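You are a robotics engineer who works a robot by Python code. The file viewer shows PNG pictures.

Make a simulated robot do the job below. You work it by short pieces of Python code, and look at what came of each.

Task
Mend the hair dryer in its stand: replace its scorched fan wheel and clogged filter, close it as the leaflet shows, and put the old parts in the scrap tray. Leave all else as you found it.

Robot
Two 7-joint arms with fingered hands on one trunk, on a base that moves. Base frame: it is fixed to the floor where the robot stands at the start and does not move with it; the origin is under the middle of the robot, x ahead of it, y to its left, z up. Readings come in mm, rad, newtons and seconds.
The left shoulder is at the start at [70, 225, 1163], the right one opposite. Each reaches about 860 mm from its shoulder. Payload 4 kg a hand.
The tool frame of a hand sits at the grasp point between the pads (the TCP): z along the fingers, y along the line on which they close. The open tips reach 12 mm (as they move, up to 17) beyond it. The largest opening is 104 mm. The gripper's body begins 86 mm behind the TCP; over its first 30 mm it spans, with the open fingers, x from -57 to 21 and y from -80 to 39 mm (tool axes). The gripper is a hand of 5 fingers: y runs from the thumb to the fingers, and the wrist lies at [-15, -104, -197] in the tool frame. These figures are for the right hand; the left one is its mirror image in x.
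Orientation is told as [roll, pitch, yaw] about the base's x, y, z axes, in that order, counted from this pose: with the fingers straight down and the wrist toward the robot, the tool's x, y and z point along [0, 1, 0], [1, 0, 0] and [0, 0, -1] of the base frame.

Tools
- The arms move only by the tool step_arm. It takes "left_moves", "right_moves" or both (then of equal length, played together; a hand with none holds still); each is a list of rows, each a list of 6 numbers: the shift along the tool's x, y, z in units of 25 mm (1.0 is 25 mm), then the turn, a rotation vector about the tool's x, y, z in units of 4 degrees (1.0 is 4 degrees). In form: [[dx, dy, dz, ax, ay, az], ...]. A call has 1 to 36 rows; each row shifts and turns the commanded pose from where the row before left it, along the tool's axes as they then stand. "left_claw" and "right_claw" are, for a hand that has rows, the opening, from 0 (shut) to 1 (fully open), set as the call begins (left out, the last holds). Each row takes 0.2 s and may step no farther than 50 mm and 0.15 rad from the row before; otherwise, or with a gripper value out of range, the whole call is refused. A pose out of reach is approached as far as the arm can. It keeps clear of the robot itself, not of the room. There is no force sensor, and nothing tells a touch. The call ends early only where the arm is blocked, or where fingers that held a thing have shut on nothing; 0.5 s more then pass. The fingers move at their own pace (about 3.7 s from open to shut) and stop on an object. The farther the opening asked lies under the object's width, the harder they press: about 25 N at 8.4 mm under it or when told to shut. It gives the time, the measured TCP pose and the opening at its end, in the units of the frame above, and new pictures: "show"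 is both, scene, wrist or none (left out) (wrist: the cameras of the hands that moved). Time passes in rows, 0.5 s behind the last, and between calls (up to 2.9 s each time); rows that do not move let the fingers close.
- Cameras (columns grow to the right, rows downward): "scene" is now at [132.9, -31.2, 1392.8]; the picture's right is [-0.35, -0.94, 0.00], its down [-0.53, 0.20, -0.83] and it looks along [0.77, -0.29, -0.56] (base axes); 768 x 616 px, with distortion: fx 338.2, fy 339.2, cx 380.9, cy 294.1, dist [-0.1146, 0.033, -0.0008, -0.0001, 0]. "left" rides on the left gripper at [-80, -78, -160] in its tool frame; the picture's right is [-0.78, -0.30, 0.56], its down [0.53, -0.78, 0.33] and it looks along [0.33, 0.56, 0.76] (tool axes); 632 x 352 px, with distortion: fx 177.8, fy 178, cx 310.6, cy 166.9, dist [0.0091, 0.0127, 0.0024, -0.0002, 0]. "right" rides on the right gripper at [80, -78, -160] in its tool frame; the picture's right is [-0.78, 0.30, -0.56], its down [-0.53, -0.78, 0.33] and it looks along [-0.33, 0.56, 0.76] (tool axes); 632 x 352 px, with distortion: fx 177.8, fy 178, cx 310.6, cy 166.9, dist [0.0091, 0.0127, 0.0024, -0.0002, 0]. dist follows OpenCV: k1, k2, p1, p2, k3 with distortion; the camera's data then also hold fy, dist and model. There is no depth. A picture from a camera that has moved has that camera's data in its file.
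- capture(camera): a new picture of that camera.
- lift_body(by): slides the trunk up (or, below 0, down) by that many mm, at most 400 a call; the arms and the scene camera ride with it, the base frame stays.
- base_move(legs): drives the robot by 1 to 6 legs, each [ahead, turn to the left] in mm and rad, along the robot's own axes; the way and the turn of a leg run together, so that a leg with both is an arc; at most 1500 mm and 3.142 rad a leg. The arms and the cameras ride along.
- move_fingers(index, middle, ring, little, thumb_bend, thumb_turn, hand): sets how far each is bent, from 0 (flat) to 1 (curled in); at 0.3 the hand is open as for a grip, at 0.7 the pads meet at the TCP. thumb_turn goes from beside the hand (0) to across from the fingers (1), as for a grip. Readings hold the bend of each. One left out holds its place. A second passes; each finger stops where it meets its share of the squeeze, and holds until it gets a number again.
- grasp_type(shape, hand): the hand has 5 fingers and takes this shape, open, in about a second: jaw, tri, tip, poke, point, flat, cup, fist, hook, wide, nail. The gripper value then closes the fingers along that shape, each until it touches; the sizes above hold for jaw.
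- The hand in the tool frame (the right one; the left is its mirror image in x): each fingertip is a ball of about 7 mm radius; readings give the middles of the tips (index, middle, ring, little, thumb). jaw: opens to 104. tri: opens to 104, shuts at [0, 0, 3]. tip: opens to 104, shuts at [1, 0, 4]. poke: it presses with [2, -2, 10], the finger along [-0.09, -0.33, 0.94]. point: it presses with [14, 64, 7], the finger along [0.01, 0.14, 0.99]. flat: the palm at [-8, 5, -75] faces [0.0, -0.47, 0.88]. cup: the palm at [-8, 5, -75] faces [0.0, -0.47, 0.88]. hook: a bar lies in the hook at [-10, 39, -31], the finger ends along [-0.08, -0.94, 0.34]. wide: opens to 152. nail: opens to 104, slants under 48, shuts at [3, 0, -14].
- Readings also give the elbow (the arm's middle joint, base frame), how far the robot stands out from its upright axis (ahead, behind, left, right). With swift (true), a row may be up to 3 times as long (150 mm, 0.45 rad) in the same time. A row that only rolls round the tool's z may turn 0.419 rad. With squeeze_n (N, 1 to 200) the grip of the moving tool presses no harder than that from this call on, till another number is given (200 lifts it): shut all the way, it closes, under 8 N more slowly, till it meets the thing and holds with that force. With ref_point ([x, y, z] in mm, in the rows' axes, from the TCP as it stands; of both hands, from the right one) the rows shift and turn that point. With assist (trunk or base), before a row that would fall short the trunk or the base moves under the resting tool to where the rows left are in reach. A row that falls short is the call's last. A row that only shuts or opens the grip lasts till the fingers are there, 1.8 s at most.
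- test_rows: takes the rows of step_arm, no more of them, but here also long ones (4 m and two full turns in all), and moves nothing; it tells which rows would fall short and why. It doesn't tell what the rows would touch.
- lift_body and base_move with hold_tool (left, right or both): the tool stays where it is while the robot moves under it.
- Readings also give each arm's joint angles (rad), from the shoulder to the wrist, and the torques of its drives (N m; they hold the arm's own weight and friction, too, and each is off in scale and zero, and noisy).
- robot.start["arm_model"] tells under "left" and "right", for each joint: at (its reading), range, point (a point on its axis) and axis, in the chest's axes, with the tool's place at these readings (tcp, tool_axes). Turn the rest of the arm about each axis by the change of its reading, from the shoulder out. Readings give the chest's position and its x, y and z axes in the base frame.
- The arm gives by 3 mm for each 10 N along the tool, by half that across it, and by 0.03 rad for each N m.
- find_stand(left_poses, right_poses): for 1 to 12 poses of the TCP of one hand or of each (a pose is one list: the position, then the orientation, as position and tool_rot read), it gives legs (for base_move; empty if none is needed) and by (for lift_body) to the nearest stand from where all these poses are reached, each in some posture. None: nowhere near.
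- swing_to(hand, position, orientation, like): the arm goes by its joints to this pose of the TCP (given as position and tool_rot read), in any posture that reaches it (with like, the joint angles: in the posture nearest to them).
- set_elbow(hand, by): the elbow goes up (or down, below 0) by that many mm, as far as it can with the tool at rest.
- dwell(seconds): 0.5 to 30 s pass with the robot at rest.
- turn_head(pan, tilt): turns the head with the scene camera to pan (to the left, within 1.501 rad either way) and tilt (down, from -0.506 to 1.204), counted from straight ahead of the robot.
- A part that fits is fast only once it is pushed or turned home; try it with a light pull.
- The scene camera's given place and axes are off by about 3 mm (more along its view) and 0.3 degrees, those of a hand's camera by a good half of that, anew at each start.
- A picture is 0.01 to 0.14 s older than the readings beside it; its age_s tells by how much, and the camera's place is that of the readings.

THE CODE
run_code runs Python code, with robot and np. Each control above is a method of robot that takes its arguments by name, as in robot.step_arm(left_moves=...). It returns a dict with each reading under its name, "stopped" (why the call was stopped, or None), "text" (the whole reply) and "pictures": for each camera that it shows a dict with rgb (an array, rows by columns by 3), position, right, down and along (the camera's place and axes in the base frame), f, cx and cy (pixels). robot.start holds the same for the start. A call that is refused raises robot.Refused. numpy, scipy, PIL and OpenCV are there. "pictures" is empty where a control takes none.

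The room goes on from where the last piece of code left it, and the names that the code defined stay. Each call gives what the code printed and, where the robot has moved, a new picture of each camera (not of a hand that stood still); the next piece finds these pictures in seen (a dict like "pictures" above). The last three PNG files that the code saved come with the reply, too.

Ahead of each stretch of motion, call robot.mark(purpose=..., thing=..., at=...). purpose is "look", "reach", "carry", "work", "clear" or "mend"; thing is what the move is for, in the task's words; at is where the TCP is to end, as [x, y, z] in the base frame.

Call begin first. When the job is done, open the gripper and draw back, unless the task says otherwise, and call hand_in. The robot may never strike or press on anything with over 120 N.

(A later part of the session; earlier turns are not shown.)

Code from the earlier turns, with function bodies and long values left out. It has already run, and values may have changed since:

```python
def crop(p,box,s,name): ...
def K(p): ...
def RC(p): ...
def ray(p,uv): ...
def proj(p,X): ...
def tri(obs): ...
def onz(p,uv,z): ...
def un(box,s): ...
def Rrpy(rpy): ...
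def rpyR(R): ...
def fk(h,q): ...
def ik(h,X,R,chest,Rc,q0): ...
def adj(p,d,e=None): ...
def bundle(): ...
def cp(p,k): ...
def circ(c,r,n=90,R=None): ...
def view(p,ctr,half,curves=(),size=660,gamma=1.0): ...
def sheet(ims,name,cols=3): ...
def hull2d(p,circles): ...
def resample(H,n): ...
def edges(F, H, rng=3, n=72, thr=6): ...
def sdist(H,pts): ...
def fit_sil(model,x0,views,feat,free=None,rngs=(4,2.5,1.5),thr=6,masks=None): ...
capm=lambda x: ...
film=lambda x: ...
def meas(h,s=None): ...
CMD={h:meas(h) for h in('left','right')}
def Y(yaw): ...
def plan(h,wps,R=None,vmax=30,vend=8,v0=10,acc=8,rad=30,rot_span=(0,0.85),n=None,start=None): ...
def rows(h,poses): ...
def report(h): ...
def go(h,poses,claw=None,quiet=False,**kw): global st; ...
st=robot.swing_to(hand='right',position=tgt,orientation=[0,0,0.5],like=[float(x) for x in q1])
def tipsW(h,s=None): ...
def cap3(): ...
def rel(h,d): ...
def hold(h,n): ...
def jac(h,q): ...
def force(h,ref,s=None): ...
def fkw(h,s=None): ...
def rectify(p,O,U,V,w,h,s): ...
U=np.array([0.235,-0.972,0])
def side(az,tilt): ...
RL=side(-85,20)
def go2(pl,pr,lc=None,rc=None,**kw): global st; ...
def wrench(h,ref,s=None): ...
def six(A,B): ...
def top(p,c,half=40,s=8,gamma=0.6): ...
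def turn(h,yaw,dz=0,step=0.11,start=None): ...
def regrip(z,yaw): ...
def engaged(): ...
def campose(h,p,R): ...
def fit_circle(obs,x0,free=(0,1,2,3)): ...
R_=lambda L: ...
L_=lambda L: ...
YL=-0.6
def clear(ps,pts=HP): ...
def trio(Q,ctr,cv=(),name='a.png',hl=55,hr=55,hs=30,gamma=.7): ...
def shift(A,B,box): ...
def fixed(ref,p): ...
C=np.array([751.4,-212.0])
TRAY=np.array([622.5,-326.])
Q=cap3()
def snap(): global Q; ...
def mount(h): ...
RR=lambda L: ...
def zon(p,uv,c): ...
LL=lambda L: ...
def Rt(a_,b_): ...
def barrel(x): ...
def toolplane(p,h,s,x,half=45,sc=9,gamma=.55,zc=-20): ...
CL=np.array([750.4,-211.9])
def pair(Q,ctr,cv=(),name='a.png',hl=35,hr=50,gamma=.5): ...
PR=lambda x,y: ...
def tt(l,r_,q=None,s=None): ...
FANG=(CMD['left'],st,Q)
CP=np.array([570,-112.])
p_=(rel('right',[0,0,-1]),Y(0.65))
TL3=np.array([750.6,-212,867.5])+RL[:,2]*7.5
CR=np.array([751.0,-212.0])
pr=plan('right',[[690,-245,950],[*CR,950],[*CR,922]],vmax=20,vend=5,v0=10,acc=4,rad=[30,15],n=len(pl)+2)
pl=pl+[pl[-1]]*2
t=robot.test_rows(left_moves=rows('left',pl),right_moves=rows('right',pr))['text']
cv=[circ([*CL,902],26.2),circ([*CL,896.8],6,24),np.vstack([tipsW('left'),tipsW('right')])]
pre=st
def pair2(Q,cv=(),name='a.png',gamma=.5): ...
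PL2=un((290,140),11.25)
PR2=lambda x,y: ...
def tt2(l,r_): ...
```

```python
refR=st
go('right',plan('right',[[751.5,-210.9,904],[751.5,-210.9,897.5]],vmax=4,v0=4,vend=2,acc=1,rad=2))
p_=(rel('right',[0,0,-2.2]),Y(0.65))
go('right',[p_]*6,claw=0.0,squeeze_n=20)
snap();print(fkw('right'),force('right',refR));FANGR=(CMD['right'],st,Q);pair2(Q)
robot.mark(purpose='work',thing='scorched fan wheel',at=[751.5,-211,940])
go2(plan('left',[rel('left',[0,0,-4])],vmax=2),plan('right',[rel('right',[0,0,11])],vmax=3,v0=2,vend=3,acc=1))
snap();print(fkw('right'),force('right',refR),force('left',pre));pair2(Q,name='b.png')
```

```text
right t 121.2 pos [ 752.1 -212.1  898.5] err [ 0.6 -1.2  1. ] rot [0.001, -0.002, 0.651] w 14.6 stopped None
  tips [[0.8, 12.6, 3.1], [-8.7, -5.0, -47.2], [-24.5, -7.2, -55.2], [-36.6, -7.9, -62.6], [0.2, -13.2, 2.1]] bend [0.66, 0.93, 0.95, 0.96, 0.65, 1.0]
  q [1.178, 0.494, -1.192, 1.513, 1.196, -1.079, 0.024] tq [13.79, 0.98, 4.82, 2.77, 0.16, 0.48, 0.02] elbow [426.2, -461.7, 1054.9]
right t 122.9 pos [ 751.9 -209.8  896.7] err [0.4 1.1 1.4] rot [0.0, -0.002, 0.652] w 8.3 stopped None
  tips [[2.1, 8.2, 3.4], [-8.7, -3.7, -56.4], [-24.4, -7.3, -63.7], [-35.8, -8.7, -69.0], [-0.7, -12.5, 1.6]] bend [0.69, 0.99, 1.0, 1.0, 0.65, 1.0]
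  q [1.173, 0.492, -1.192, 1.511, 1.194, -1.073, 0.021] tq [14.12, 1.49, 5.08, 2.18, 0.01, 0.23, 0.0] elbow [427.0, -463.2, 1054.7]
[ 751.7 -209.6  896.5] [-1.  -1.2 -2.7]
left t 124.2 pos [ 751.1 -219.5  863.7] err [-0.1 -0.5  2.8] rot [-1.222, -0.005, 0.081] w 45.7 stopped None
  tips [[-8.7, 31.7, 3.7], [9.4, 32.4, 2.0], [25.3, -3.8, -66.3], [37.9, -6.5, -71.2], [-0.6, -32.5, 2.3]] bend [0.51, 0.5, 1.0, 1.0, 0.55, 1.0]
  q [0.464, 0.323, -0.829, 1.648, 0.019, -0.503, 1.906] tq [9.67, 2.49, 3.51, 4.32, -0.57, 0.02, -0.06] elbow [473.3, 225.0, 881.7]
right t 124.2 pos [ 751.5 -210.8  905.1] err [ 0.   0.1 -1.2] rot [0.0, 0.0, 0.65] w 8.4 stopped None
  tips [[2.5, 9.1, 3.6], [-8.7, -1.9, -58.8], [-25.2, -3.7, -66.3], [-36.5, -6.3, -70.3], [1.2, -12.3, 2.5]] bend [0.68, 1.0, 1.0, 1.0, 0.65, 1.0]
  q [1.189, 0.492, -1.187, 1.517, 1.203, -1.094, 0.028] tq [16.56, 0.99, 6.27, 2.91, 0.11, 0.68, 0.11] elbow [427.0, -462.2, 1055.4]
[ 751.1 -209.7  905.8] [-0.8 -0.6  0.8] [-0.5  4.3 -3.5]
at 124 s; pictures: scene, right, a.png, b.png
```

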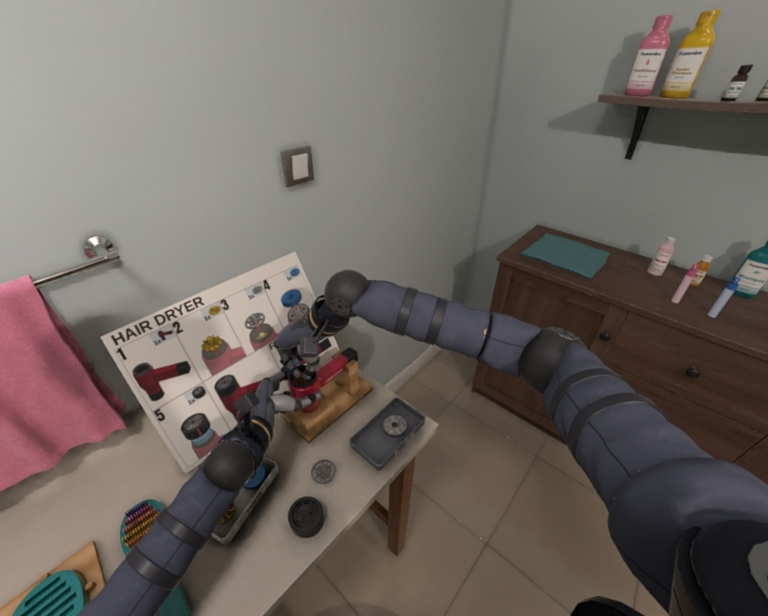

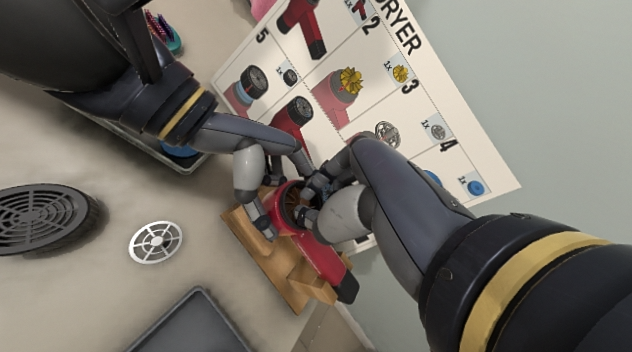

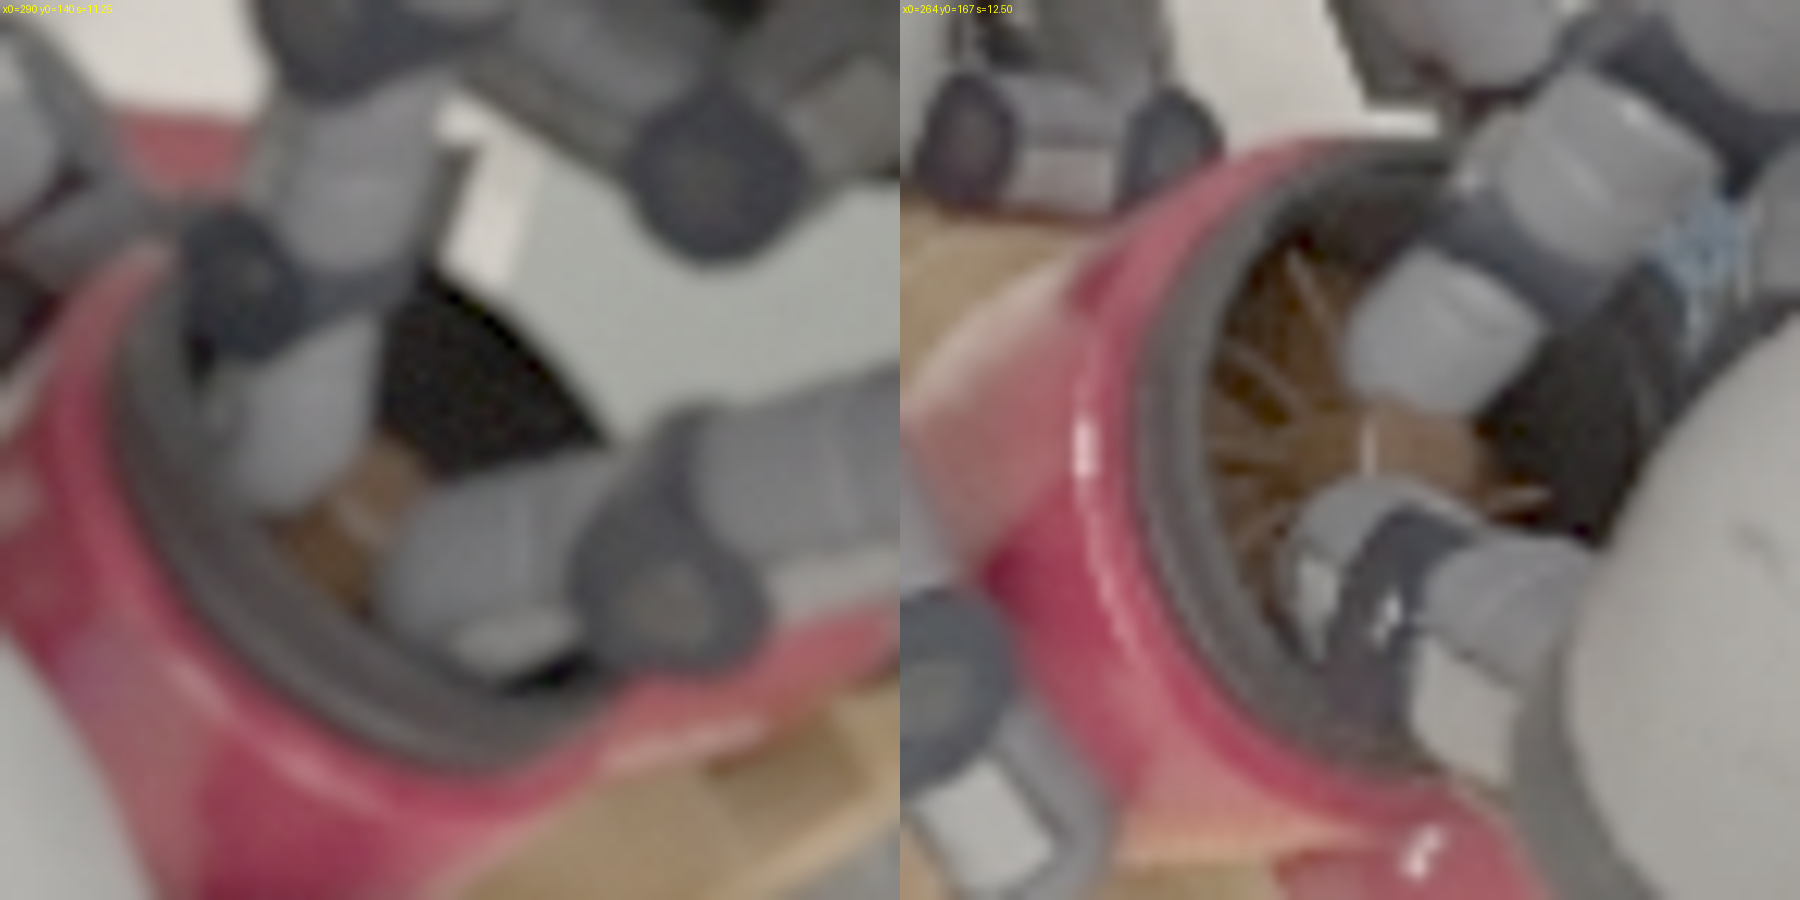

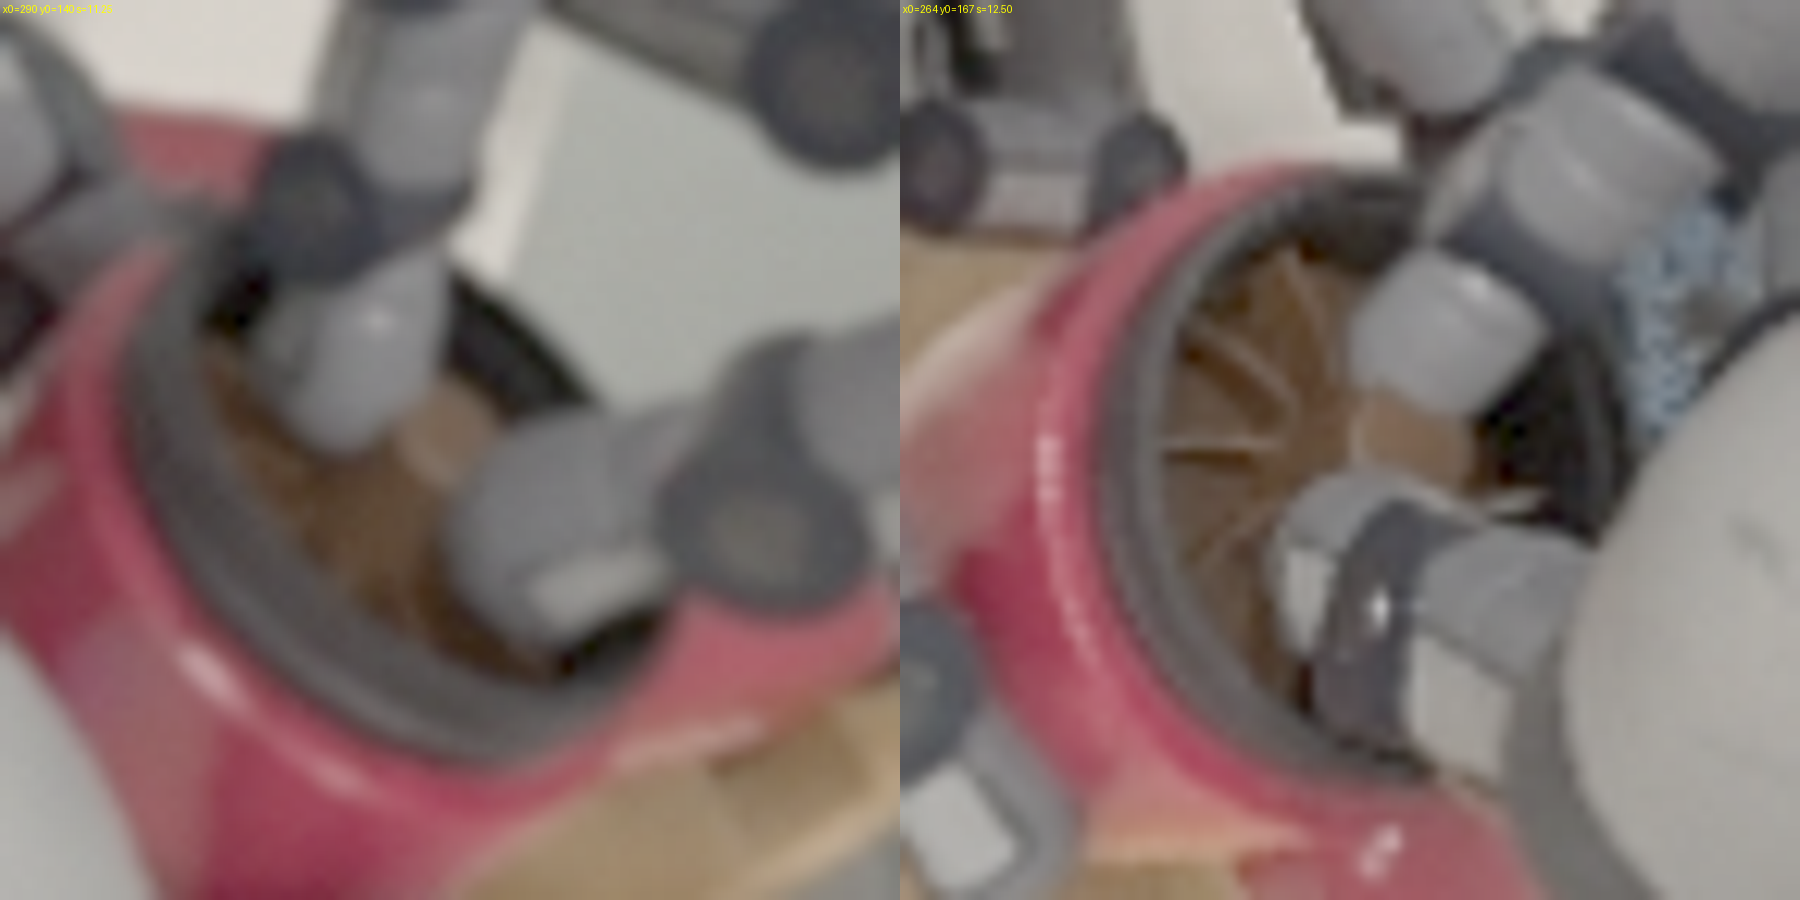

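```python
fo=onz(cp(FANG[2]['left'],'l'),(497.5,167.5),773);print('old filter at',fo,(fo[:2]-TRAY)@U[:2])
FP=TRAY-U[:2]*36
robot.mark(purpose='carry',thing='scorched fan wheel',at=[float(FP[0]),float(FP[1]),788])
go('right',plan('right',[[751.3,-211,950],[690,-250,945],[*FP,860],[*FP,788.5]],vmax=28,vend=4,v0=5,acc=4,rad=[14,35,35]))
snap();print(fkw('right'))
sheet([view(cp(Q['right'],'r'),(300,203),70,[],640,.6),view(cp(Q['left'],'l'),(330,180),40,[],640,.4),view(cp(Q['scene'],'s'),[*C,895],25,[],640,.4)],'a.png')
```

```text
old filter at [ 626.9 -345.7  773. ] 20.182399999999983
right t 128.0 pos [ 613.6 -290.9  786.9] err [-0.4  0.1 -1.6] rot [0.0, 0.002, 0.652] w 8.4 stopped None
  tips [[2.5, 9.1, 3.6], [-8.7, -1.9, -58.8], [-25.2, -3.7, -66.3], [-36.5, -6.3, -70.3], [1.2, -12.3, 2.5]] bend [0.68, 1.0, 1.0, 1.0, 0.65, 1.0]
  q [0.855, 0.92, -1.234, 1.89, 1.082, -0.82, 0.024] tq [11.6, 5.54, 5.89, 3.21, 0.17, 0.71, 0.01] elbow [287.0, -543.6, 1028.5]
[ 613.8 -290.1  787.6]
at 128 s; pictures: scene, right, a.png
```

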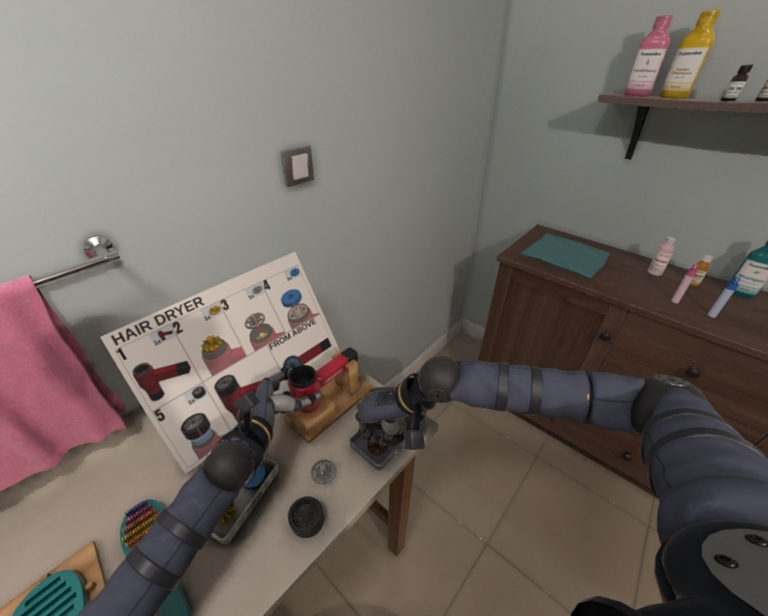

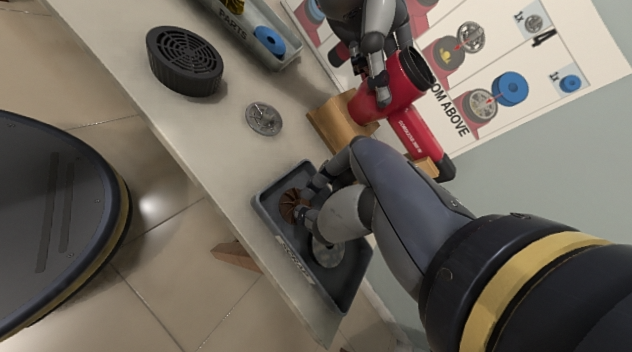

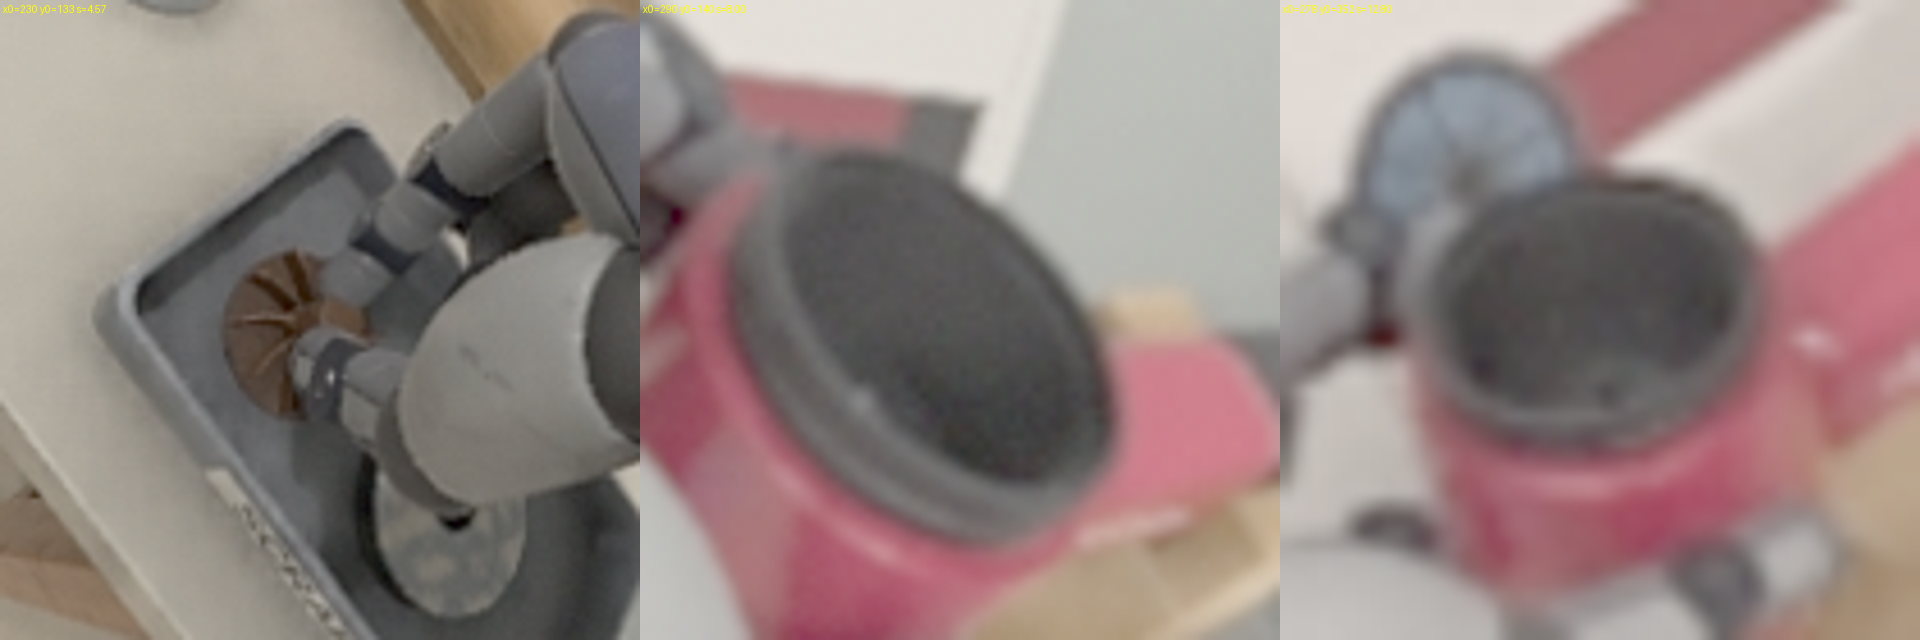

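```python
NF=np.array([657.4,7.5])
p_=(rel('left',[0,0,3]),RL)
pl=[p_]*3+plan('left',[p_[0]-RL[:,2]*62+[0,0,8],[700,-60,900],[672,-15,875]],Y(YL),vmax=24,vend=14,v0=6,acc=5,rot_span=(0.15,1.0),rad=[30,40],start=p_)
pr=hold('right',3)+plan('right',[[*FP,840],[592,-215,865]],vmax=20,vend=10,v0=5,acc=5,rad=30,n=len(pl)-3)
print(len(pl),clear(pl))
t=robot.test_rows(left_moves=rows('left',pl),right_moves=rows('right',pr))['text'];print(t)
assert 'every row' in t and min(c_[0] for c_ in clear(pl[5:]))>=4
robot.mark(purpose='reach',thing='new fan wheel',at=[657.4,7.5,785])
go2(pl,pr,lc=0.8,rc=0.5)
robot.grasp_type(shape='tip',hand='left');robot.grasp_type(shape='tri',hand='right')
pl=plan('left',[[*NF,850],[*NF,806]],vmax=10,vend=4,v0=8,acc=3,rad=20,n=14)
pr=plan('right',[[*CP,850],[*CP,805]],vmax=16,vend=5,v0=10,acc=4,rad=30,n=14)
go2(pl,pr,lc=0.2,rc=0.74)
snap();print(fkw('left'),fkw('right'))
cv=[circ([*NF,785],6,30),circ([*NF,766],20.5),tipsW('left')]
trio(Q,[*NF,780],cv,hl=45,hr=45,hs=25)
trio(Q,[*CP,780],capm([*CP,788.4,763.5,29.7]),'b.png',hl=60,hr=55,hs=30)
```

```text
22 [(-1, 44), (-1, 44), (-1, 44), (2, 45), (6, 45), (6, 46), (8, 47), (12, 49), (17, 51), (23, 55), (29, 59), (36, 64), (43, 69), (52, 75), (61, 82), (72, 89), (82, 95), (94, 101), (103, 104), (111, 105), (116, 106), (121, 106)]
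every row is in reach
left fingertips at the last pose, as now bent (base frame): [[693.0, -40.0, 871.0], [704.0, -27.0, 871.0], [684.0, 8.0, 941.0], [689.0, 19.0, 946.0], [646.0, 2.0, 872.0]]
right fingertips at the last pose, as now bent (base frame): [[598.0, -208.0, 860.0], [595.0, -223.0, 923.0], [604.0, -237.0, 930.0], [610.0, -248.0, 935.0], [582.0, -222.0, 862.0]]
left t 133.5 pos [672.  -16.2 875.2] err [ 0.  -1.2  0.2] rot [-0.005, 0.003, -0.602] w 83.5 stopped None
  tips [[-8.7, 48.0, 3.5], [9.0, 48.0, 4.1], [25.1, -6.9, -55.5], [37.2, -8.9, -62.8], [-0.1, -48.5, 2.0]] bend [0.38, 0.38, 0.95, 0.96, 0.38, 0.98]
  q [1.112, 0.894, -1.365, 2.189, 0.724, -1.222, 0.998] tq [10.86, 2.48, 6.11, 3.06, -0.99, 0.6, 0.1] elbow [557.7, 366.3, 1070.9]
right t 133.5 pos [ 591.6 -216.1  863.8] err [-0.4 -1.1 -1.2] rot [0.001, 0.002, 0.65] w 51.3 stopped None
  tips [[0.2, 33.8, 4.1], [-8.3, -4.4, -47.9], [-24.7, -6.5, -55.3], [-36.2, -8.4, -62.4], [-0.3, -33.3, 3.0]] bend [0.5, 0.93, 0.95, 0.96, 0.5, 1.0]
  q [0.967, 0.833, -1.216, 2.133, 0.972, -1.07, 0.342] tq [11.12, 3.61, 5.82, 2.8, -0.11, 0.74, 0.05] elbow [324.9, -529.0, 1035.9]
left t 138.8 pos [658.2   7.6 806.8] err [0.8 0.1 0.8] rot [-0.005, 0.003, -0.602] w 20.9 stopped None
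  tips [[0.5, 16.5, 3.6], [9.4, -4.3, -46.4], [25.5, -7.4, -55.7], [37.4, -7.7, -61.7], [-0.2, -18.8, 2.8]] bend [0.62, 0.93, 0.95, 0.96, 0.63, 1.0]
  q [0.965, 0.949, -1.443, 2.162, 0.531, -1.073, 1.04] tq [10.65, 3.16, 5.69, 3.54, -0.88, 0.58, 0.05] elbow [534.1, 383.7, 1046.4]
right t 138.8 pos [ 569.5 -111.3  804. ] err [-0.5  0.7 -1. ] rot [0.0, 0.003, 0.653] w 76.9 stopped None
  tips [[7.7, 44.6, 4.1], [-8.9, 45.5, 3.6], [-24.9, -7.0, -56.1], [-36.2, -8.4, -62.4], [0.3, -46.3, 2.7]] bend [0.41, 0.41, 0.95, 0.96, 0.41, 0.99]
  q [0.833, 0.559, -1.34, 2.101, 0.609, -1.152, 0.571] tq [11.0, 0.89, 4.93, 4.28, -0.18, 0.62, 0.09] elbow [360.6, -465.5, 971.2]
[658.1   7.6 805.6] [ 569.6 -112.4  803.8]
at 139 s; pictures: scene, right, left, a.png, b.png
```

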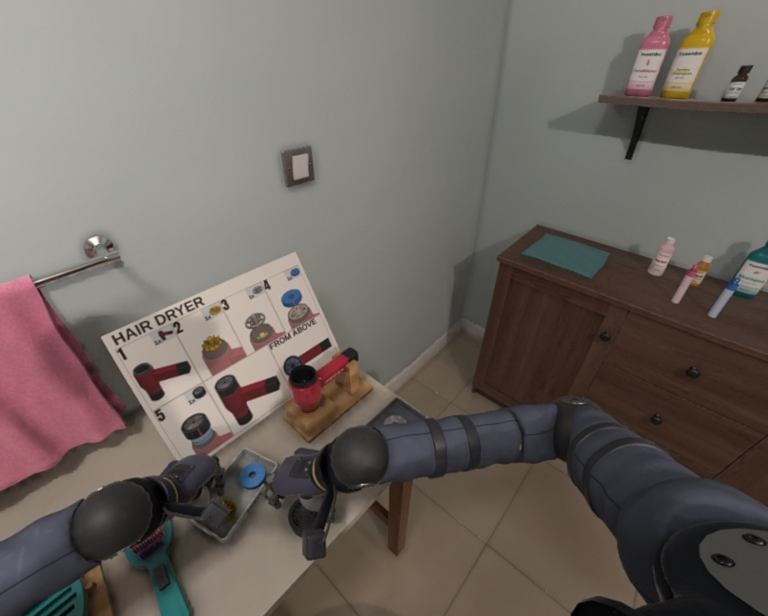

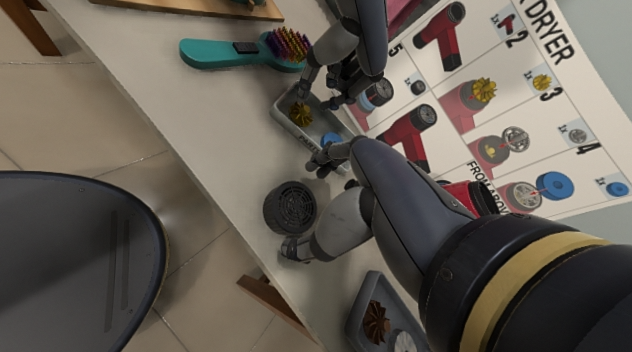

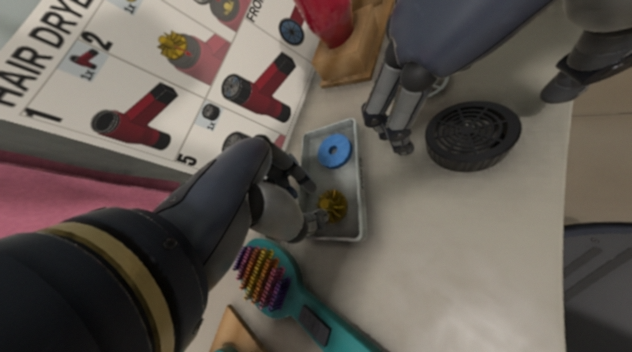

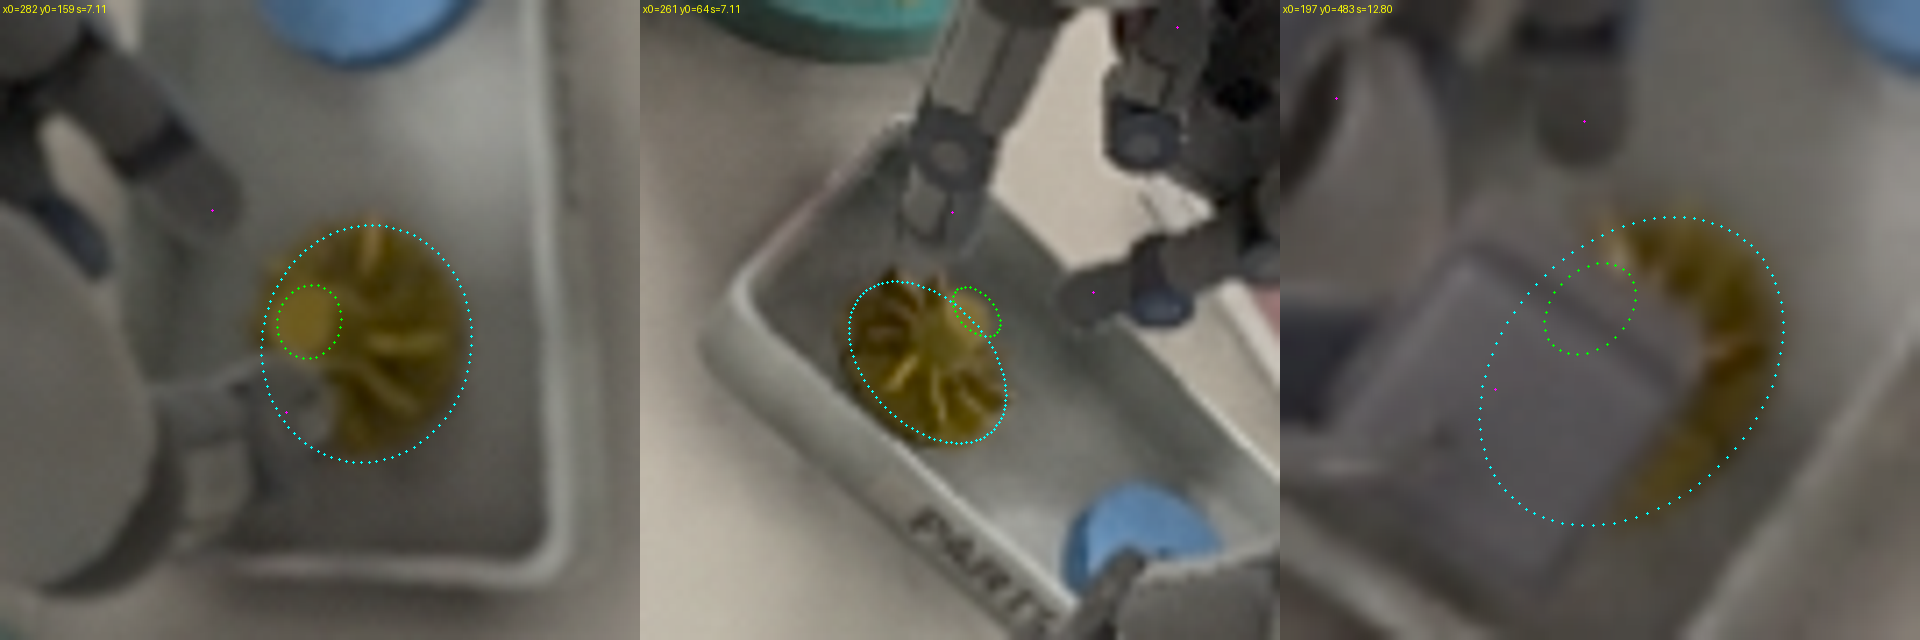

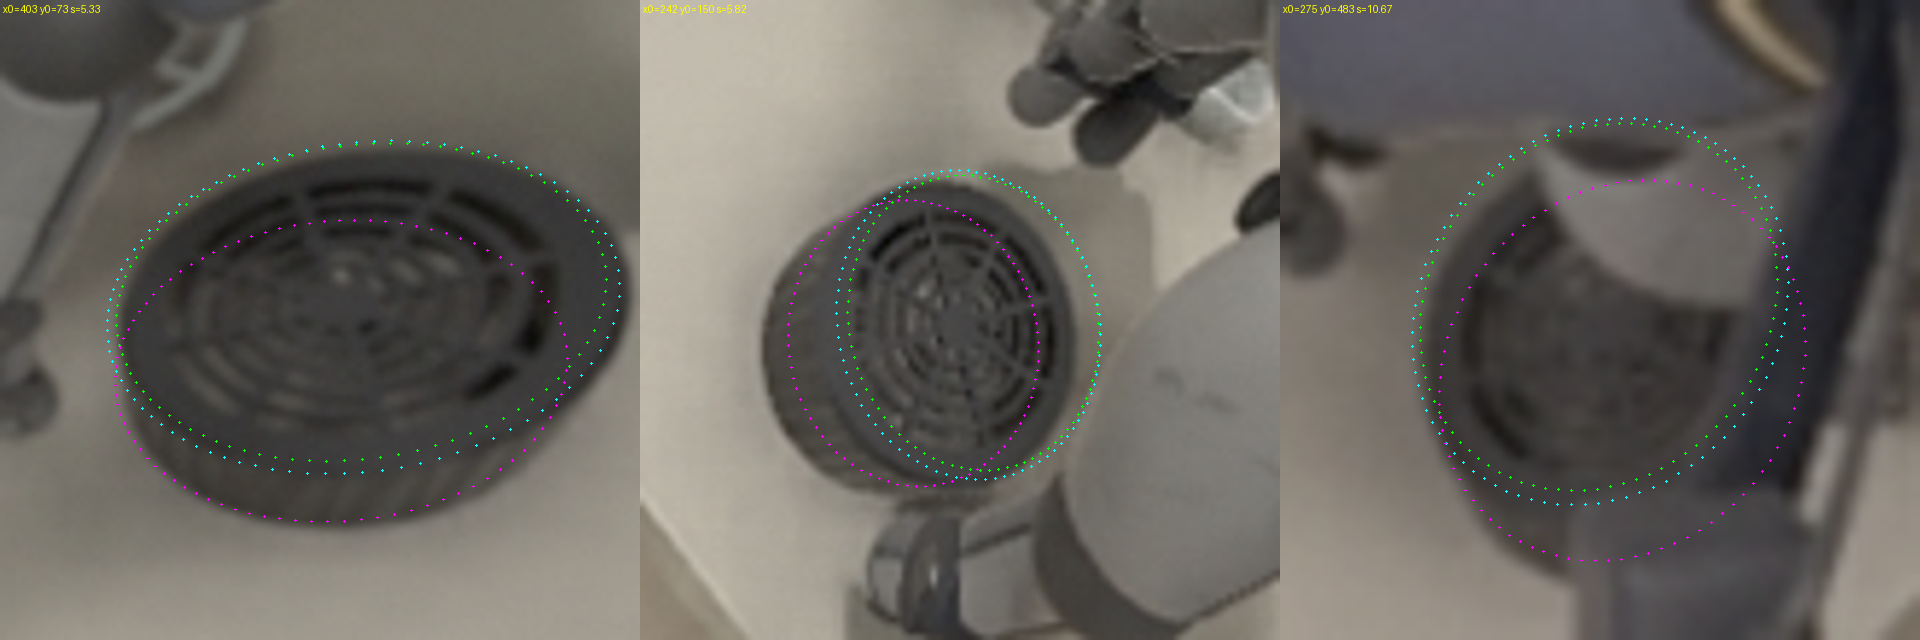

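```python
MT={h:mount(h) for h in('left','right')}
def tcam(h,pic,pose=None):
    # the hand camera with its averaged mount; in the tool frame if no pose is given
    T,Rm,_=MT[h];p,R=(np.zeros(3),np.eye(3)) if pose is None else pose
    q=dict(pic);Rw=R@Rm;q.update(position=p+R@T,right=Rw[:,0],down=Rw[:,1],along=Rw[:,2]);return cp(q,h[0])
def best(h,s=None):
    p,R=meas(h,s);return (p+fkw(h,s))/2,R
def cams(q=None,s=None):
    q=Q if q is None else q
    return tcam('left',q['left'],best('left',s)),tcam('right',q['right'],best('right',s))
lq,rq=cams()
x_,_=fit_sil(lambda x:capm([x[0],x[1],x[2],x[2]-24.86,29.7]),[567,-112,787],[rq,lq],lambda I:I[...,0],rngs=(3,1.5))
p,R=best('right');print('cap in tool',(R.T@(x_-p)).round(1),'world off',(x_-p).round(1));capx=x_
vl=un((282,159),640/90);vr=lambda x,y:un((261,64),640/90)(x-640,y)
p,R=best('left')
for n,l_,r_ in[('hub',(306,321),(968,313)),('index',(205,207),(1090,299)),('thumb',(287,408),(938,222))]:
    X,e=tri([(lq,vl(*l_)),(rq,vr(*r_))]);print(n,X,e,(R.T@(X-p)).round(1))
print(p)
xf2,_=fit_sil(film,[690.5,-59,773.6,765.6,24.6],[lq],lambda I:255*(I[...,0]-I[...,2])/(I.sum(2)+30),free=[0,1],thr=3)
```

```text
fit [ 567.24 -111.89  785.63] n [56, 72] med 0.29
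cap in tool [ 1.4 -1.8 18.3] world off [ -2.3  -0.  -18.3]
hub [656.8   8.4 784.5] [0.4, 0.4] [ 0.  -1.5 21.7]
index [ 6.741e+02 -7.000e-01  8.011e+02] [0.1, 0.1] [ 2.2 17.9  5. ]
thumb [642.9  18.9 801. ] [0.7, 0.7] [  0.7 -19.    5.3]
[658.15   7.6  806.2 ]
fit [692.57 -58.55 773.6  765.6   24.6 ] n [72] med 0.21
at 139 s; pictures: none, as the robot has not moved
```

```python
go2(plan('left',[rel('left',[-1.3,0.3,-20.2])],vmax=7,vend=3,v0=6,acc=2),plan('right',[rel('right',[-1.3,0.7,-27])],vmax=9,vend=4,v0=7,acc=3),lc=0.17,rc=0.66)
snap()
sheet([view(Q['left'],(322,203),35,[],900,.5),view(Q['right'],(303,112),30,[],900,.5)],'a.png')
```

```text
left t 140.2 pos [657.4   8.  786.2] err [1.3 0.2 0.4] rot [-0.005, 0.003, -0.602] w 17.6 stopped None
  tips [[-0.3, 15.9, 3.8], [9.4, -4.3, -46.4], [25.5, -7.4, -55.7], [36.4, -7.9, -62.5], [0.4, -17.1, 3.2]] bend [0.62, 0.93, 0.95, 0.96, 0.63, 1.0]
  q [0.922, 0.935, -1.456, 2.131, 0.476, -1.044, 1.052] tq [10.87, 4.2, 5.86, 3.84, -0.73, 0.55, 0.04] elbow [530.3, 381.7, 1034.1]
right t 140.2 pos [ 568.2 -112.5  777.8] err [-0.5 -1.2 -0.2] rot [0.001, 0.003, 0.651] w 67.7 stopped None
  tips [[8.0, 41.8, 2.8], [-8.7, 40.5, 4.3], [-25.2, -6.7, -54.7], [-36.2, -8.4, -62.4], [0.1, -41.6, 3.1]] bend [0.43, 0.44, 0.95, 0.96, 0.44, 0.99]
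  q [0.799, 0.559, -1.379, 2.054, 0.557, -1.087, 0.571] tq [10.19, 0.21, 5.03, 3.89, -0.28, 0.69, 0.08] elbow [355.7, -463.1, 962.7]
at 140 s; pictures: scene, right, left, a.png
```

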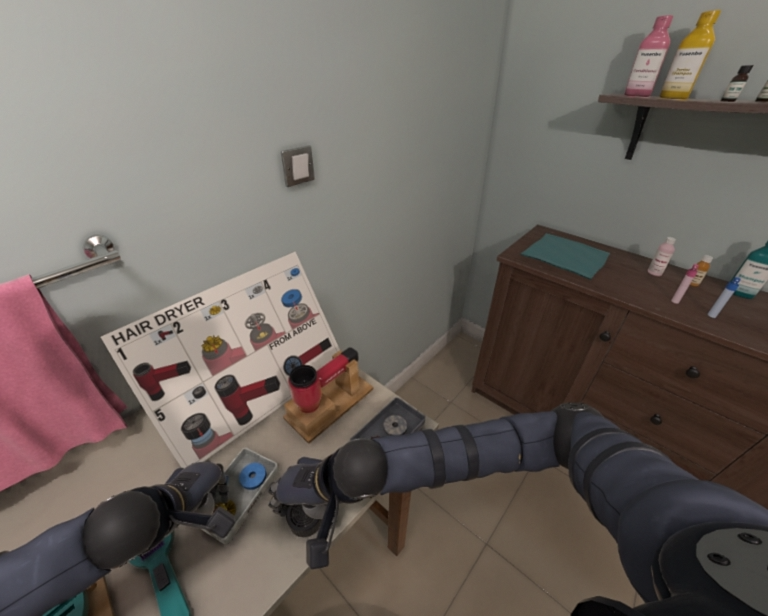

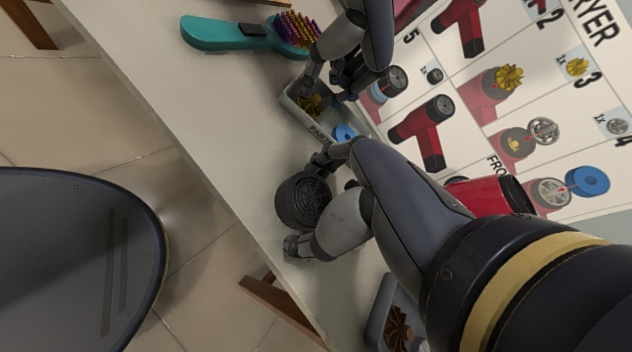

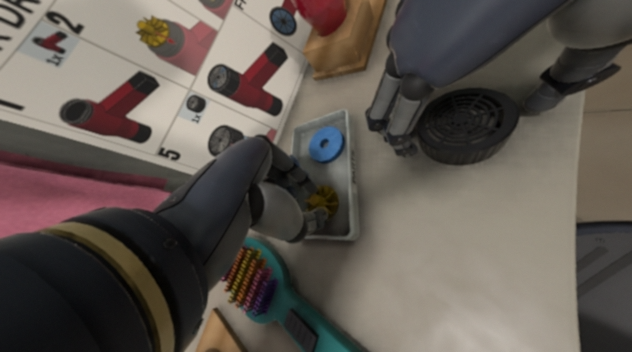

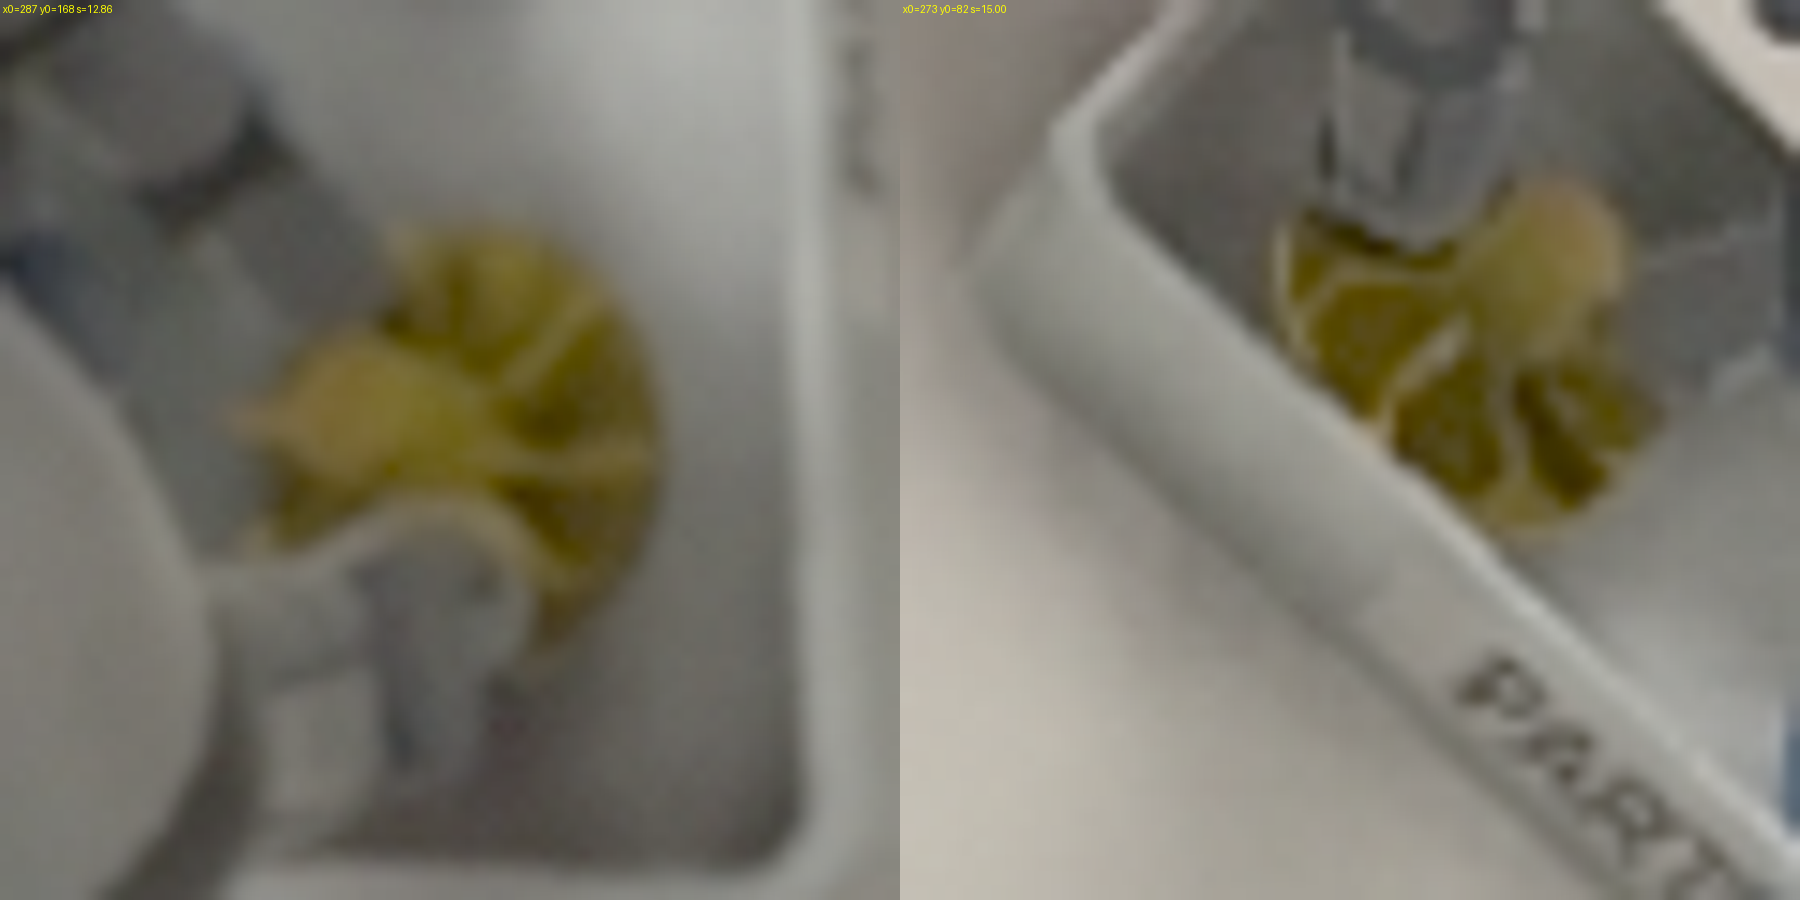

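```python
go2([(rel('left',[0,0,0.5]),Y(YL))]*6,hold('right',6),lc=0.0,rc=0.0,squeeze_n=16)
snap();NEWG=(CMD['left'],st,Q)
robot.mark(purpose='carry',thing='new fan wheel',at=[750.4,-212,897])
go2(plan('left',[rel('left',[0,0,45])],v0=4,acc=5,vmax=16,vend=14),plan('right',[rel('right',[0,0,45])],v0=4,acc=5,vmax=16,vend=14))
snap()
sheet([view(NEWG[2]['left'],(322,203),35,[],700,.5),view(NEWG[2]['right'],(310,105),30,[],700,.5),view(Q['left'],(322,203),35,[],700,.5),view(Q['right'],(310,105),30,[],700,.5)],'a.png',2)
```

```text
left t 142.6 pos [657.2   8.2 786.2] err [ 1.1  0.4 -0.1] rot [-0.005, 0.003, -0.602] w 5.2 stopped None
  tips [[-1.0, 9.2, 3.6], [8.1, -1.6, -59.1], [24.9, -5.3, -64.5], [36.4, -5.3, -70.9], [0.4, -11.6, 3.4]] bend [0.67, 1.0, 1.0, 1.0, 0.67, 1.0]
  q [0.923, 0.937, -1.454, 2.133, 0.478, -1.045, 1.052] tq [10.68, 3.73, 5.99, 4.11, -0.91, 0.52, 0.06] elbow [530.3, 381.7, 1034.1]
right t 142.6 pos [ 568.2 -112.4  778. ] err [-0.5 -1.1  0. ] rot [0.001, 0.003, 0.651] w 51.0 stopped None
  tips [[9.1, 35.1, 4.6], [-9.4, 33.0, 4.6], [-24.9, -5.0, -65.5], [-36.6, -5.9, -70.3], [0.4, -34.5, 3.1]] bend [0.5, 0.5, 1.0, 1.0, 0.5, 1.0]
  q [0.799, 0.559, -1.379, 2.056, 0.557, -1.087, 0.571] tq [10.69, 0.68, 4.83, 3.99, -0.19, 0.69, 0.06] elbow [355.7, -463.1, 962.7]
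left t 144.1 pos [657.2   8.1 831. ] err [ 1.1  0.3 -0.3] rot [0.001, 0.001, -0.601] w 5.2 stopped None
  tips [[-1.0, 9.2, 3.6], [8.1, -1.6, -59.1], [24.9, -5.3, -64.5], [36.4, -5.3, -70.9], [0.4, -11.6, 3.4]] bend [0.67, 1.0, 1.0, 1.0, 0.67, 1.0]
  q [0.997, 0.96, -1.405, 2.211, 0.586, -1.136, 1.023] tq [11.04, 3.48, 5.38, 3.22, -0.98, 0.48, 0.02] elbow [536.2, 385.5, 1054.4]
right t 144.1 pos [ 567.8 -111.2  821.2] err [-0.9  0.1 -1.8] rot [0.001, 0.003, 0.651] w 51.0 stopped None
  tips [[9.1, 35.1, 4.6], [-9.4, 33.0, 4.6], [-25.1, -4.4, -66.2], [-37.4, -6.5, -70.4], [0.4, -34.5, 3.1]] bend [0.5, 0.5, 1.0, 1.0, 0.5, 1.0]
  q [0.866, 0.559, -1.33, 2.135, 0.641, -1.189, 0.586] tq [11.66, -0.03, 5.29, 3.36, -0.19, 0.64, -0.03] elbow [366.5, -468.1, 977.2]
at 144 s; pictures: scene, right, left, a.png
```

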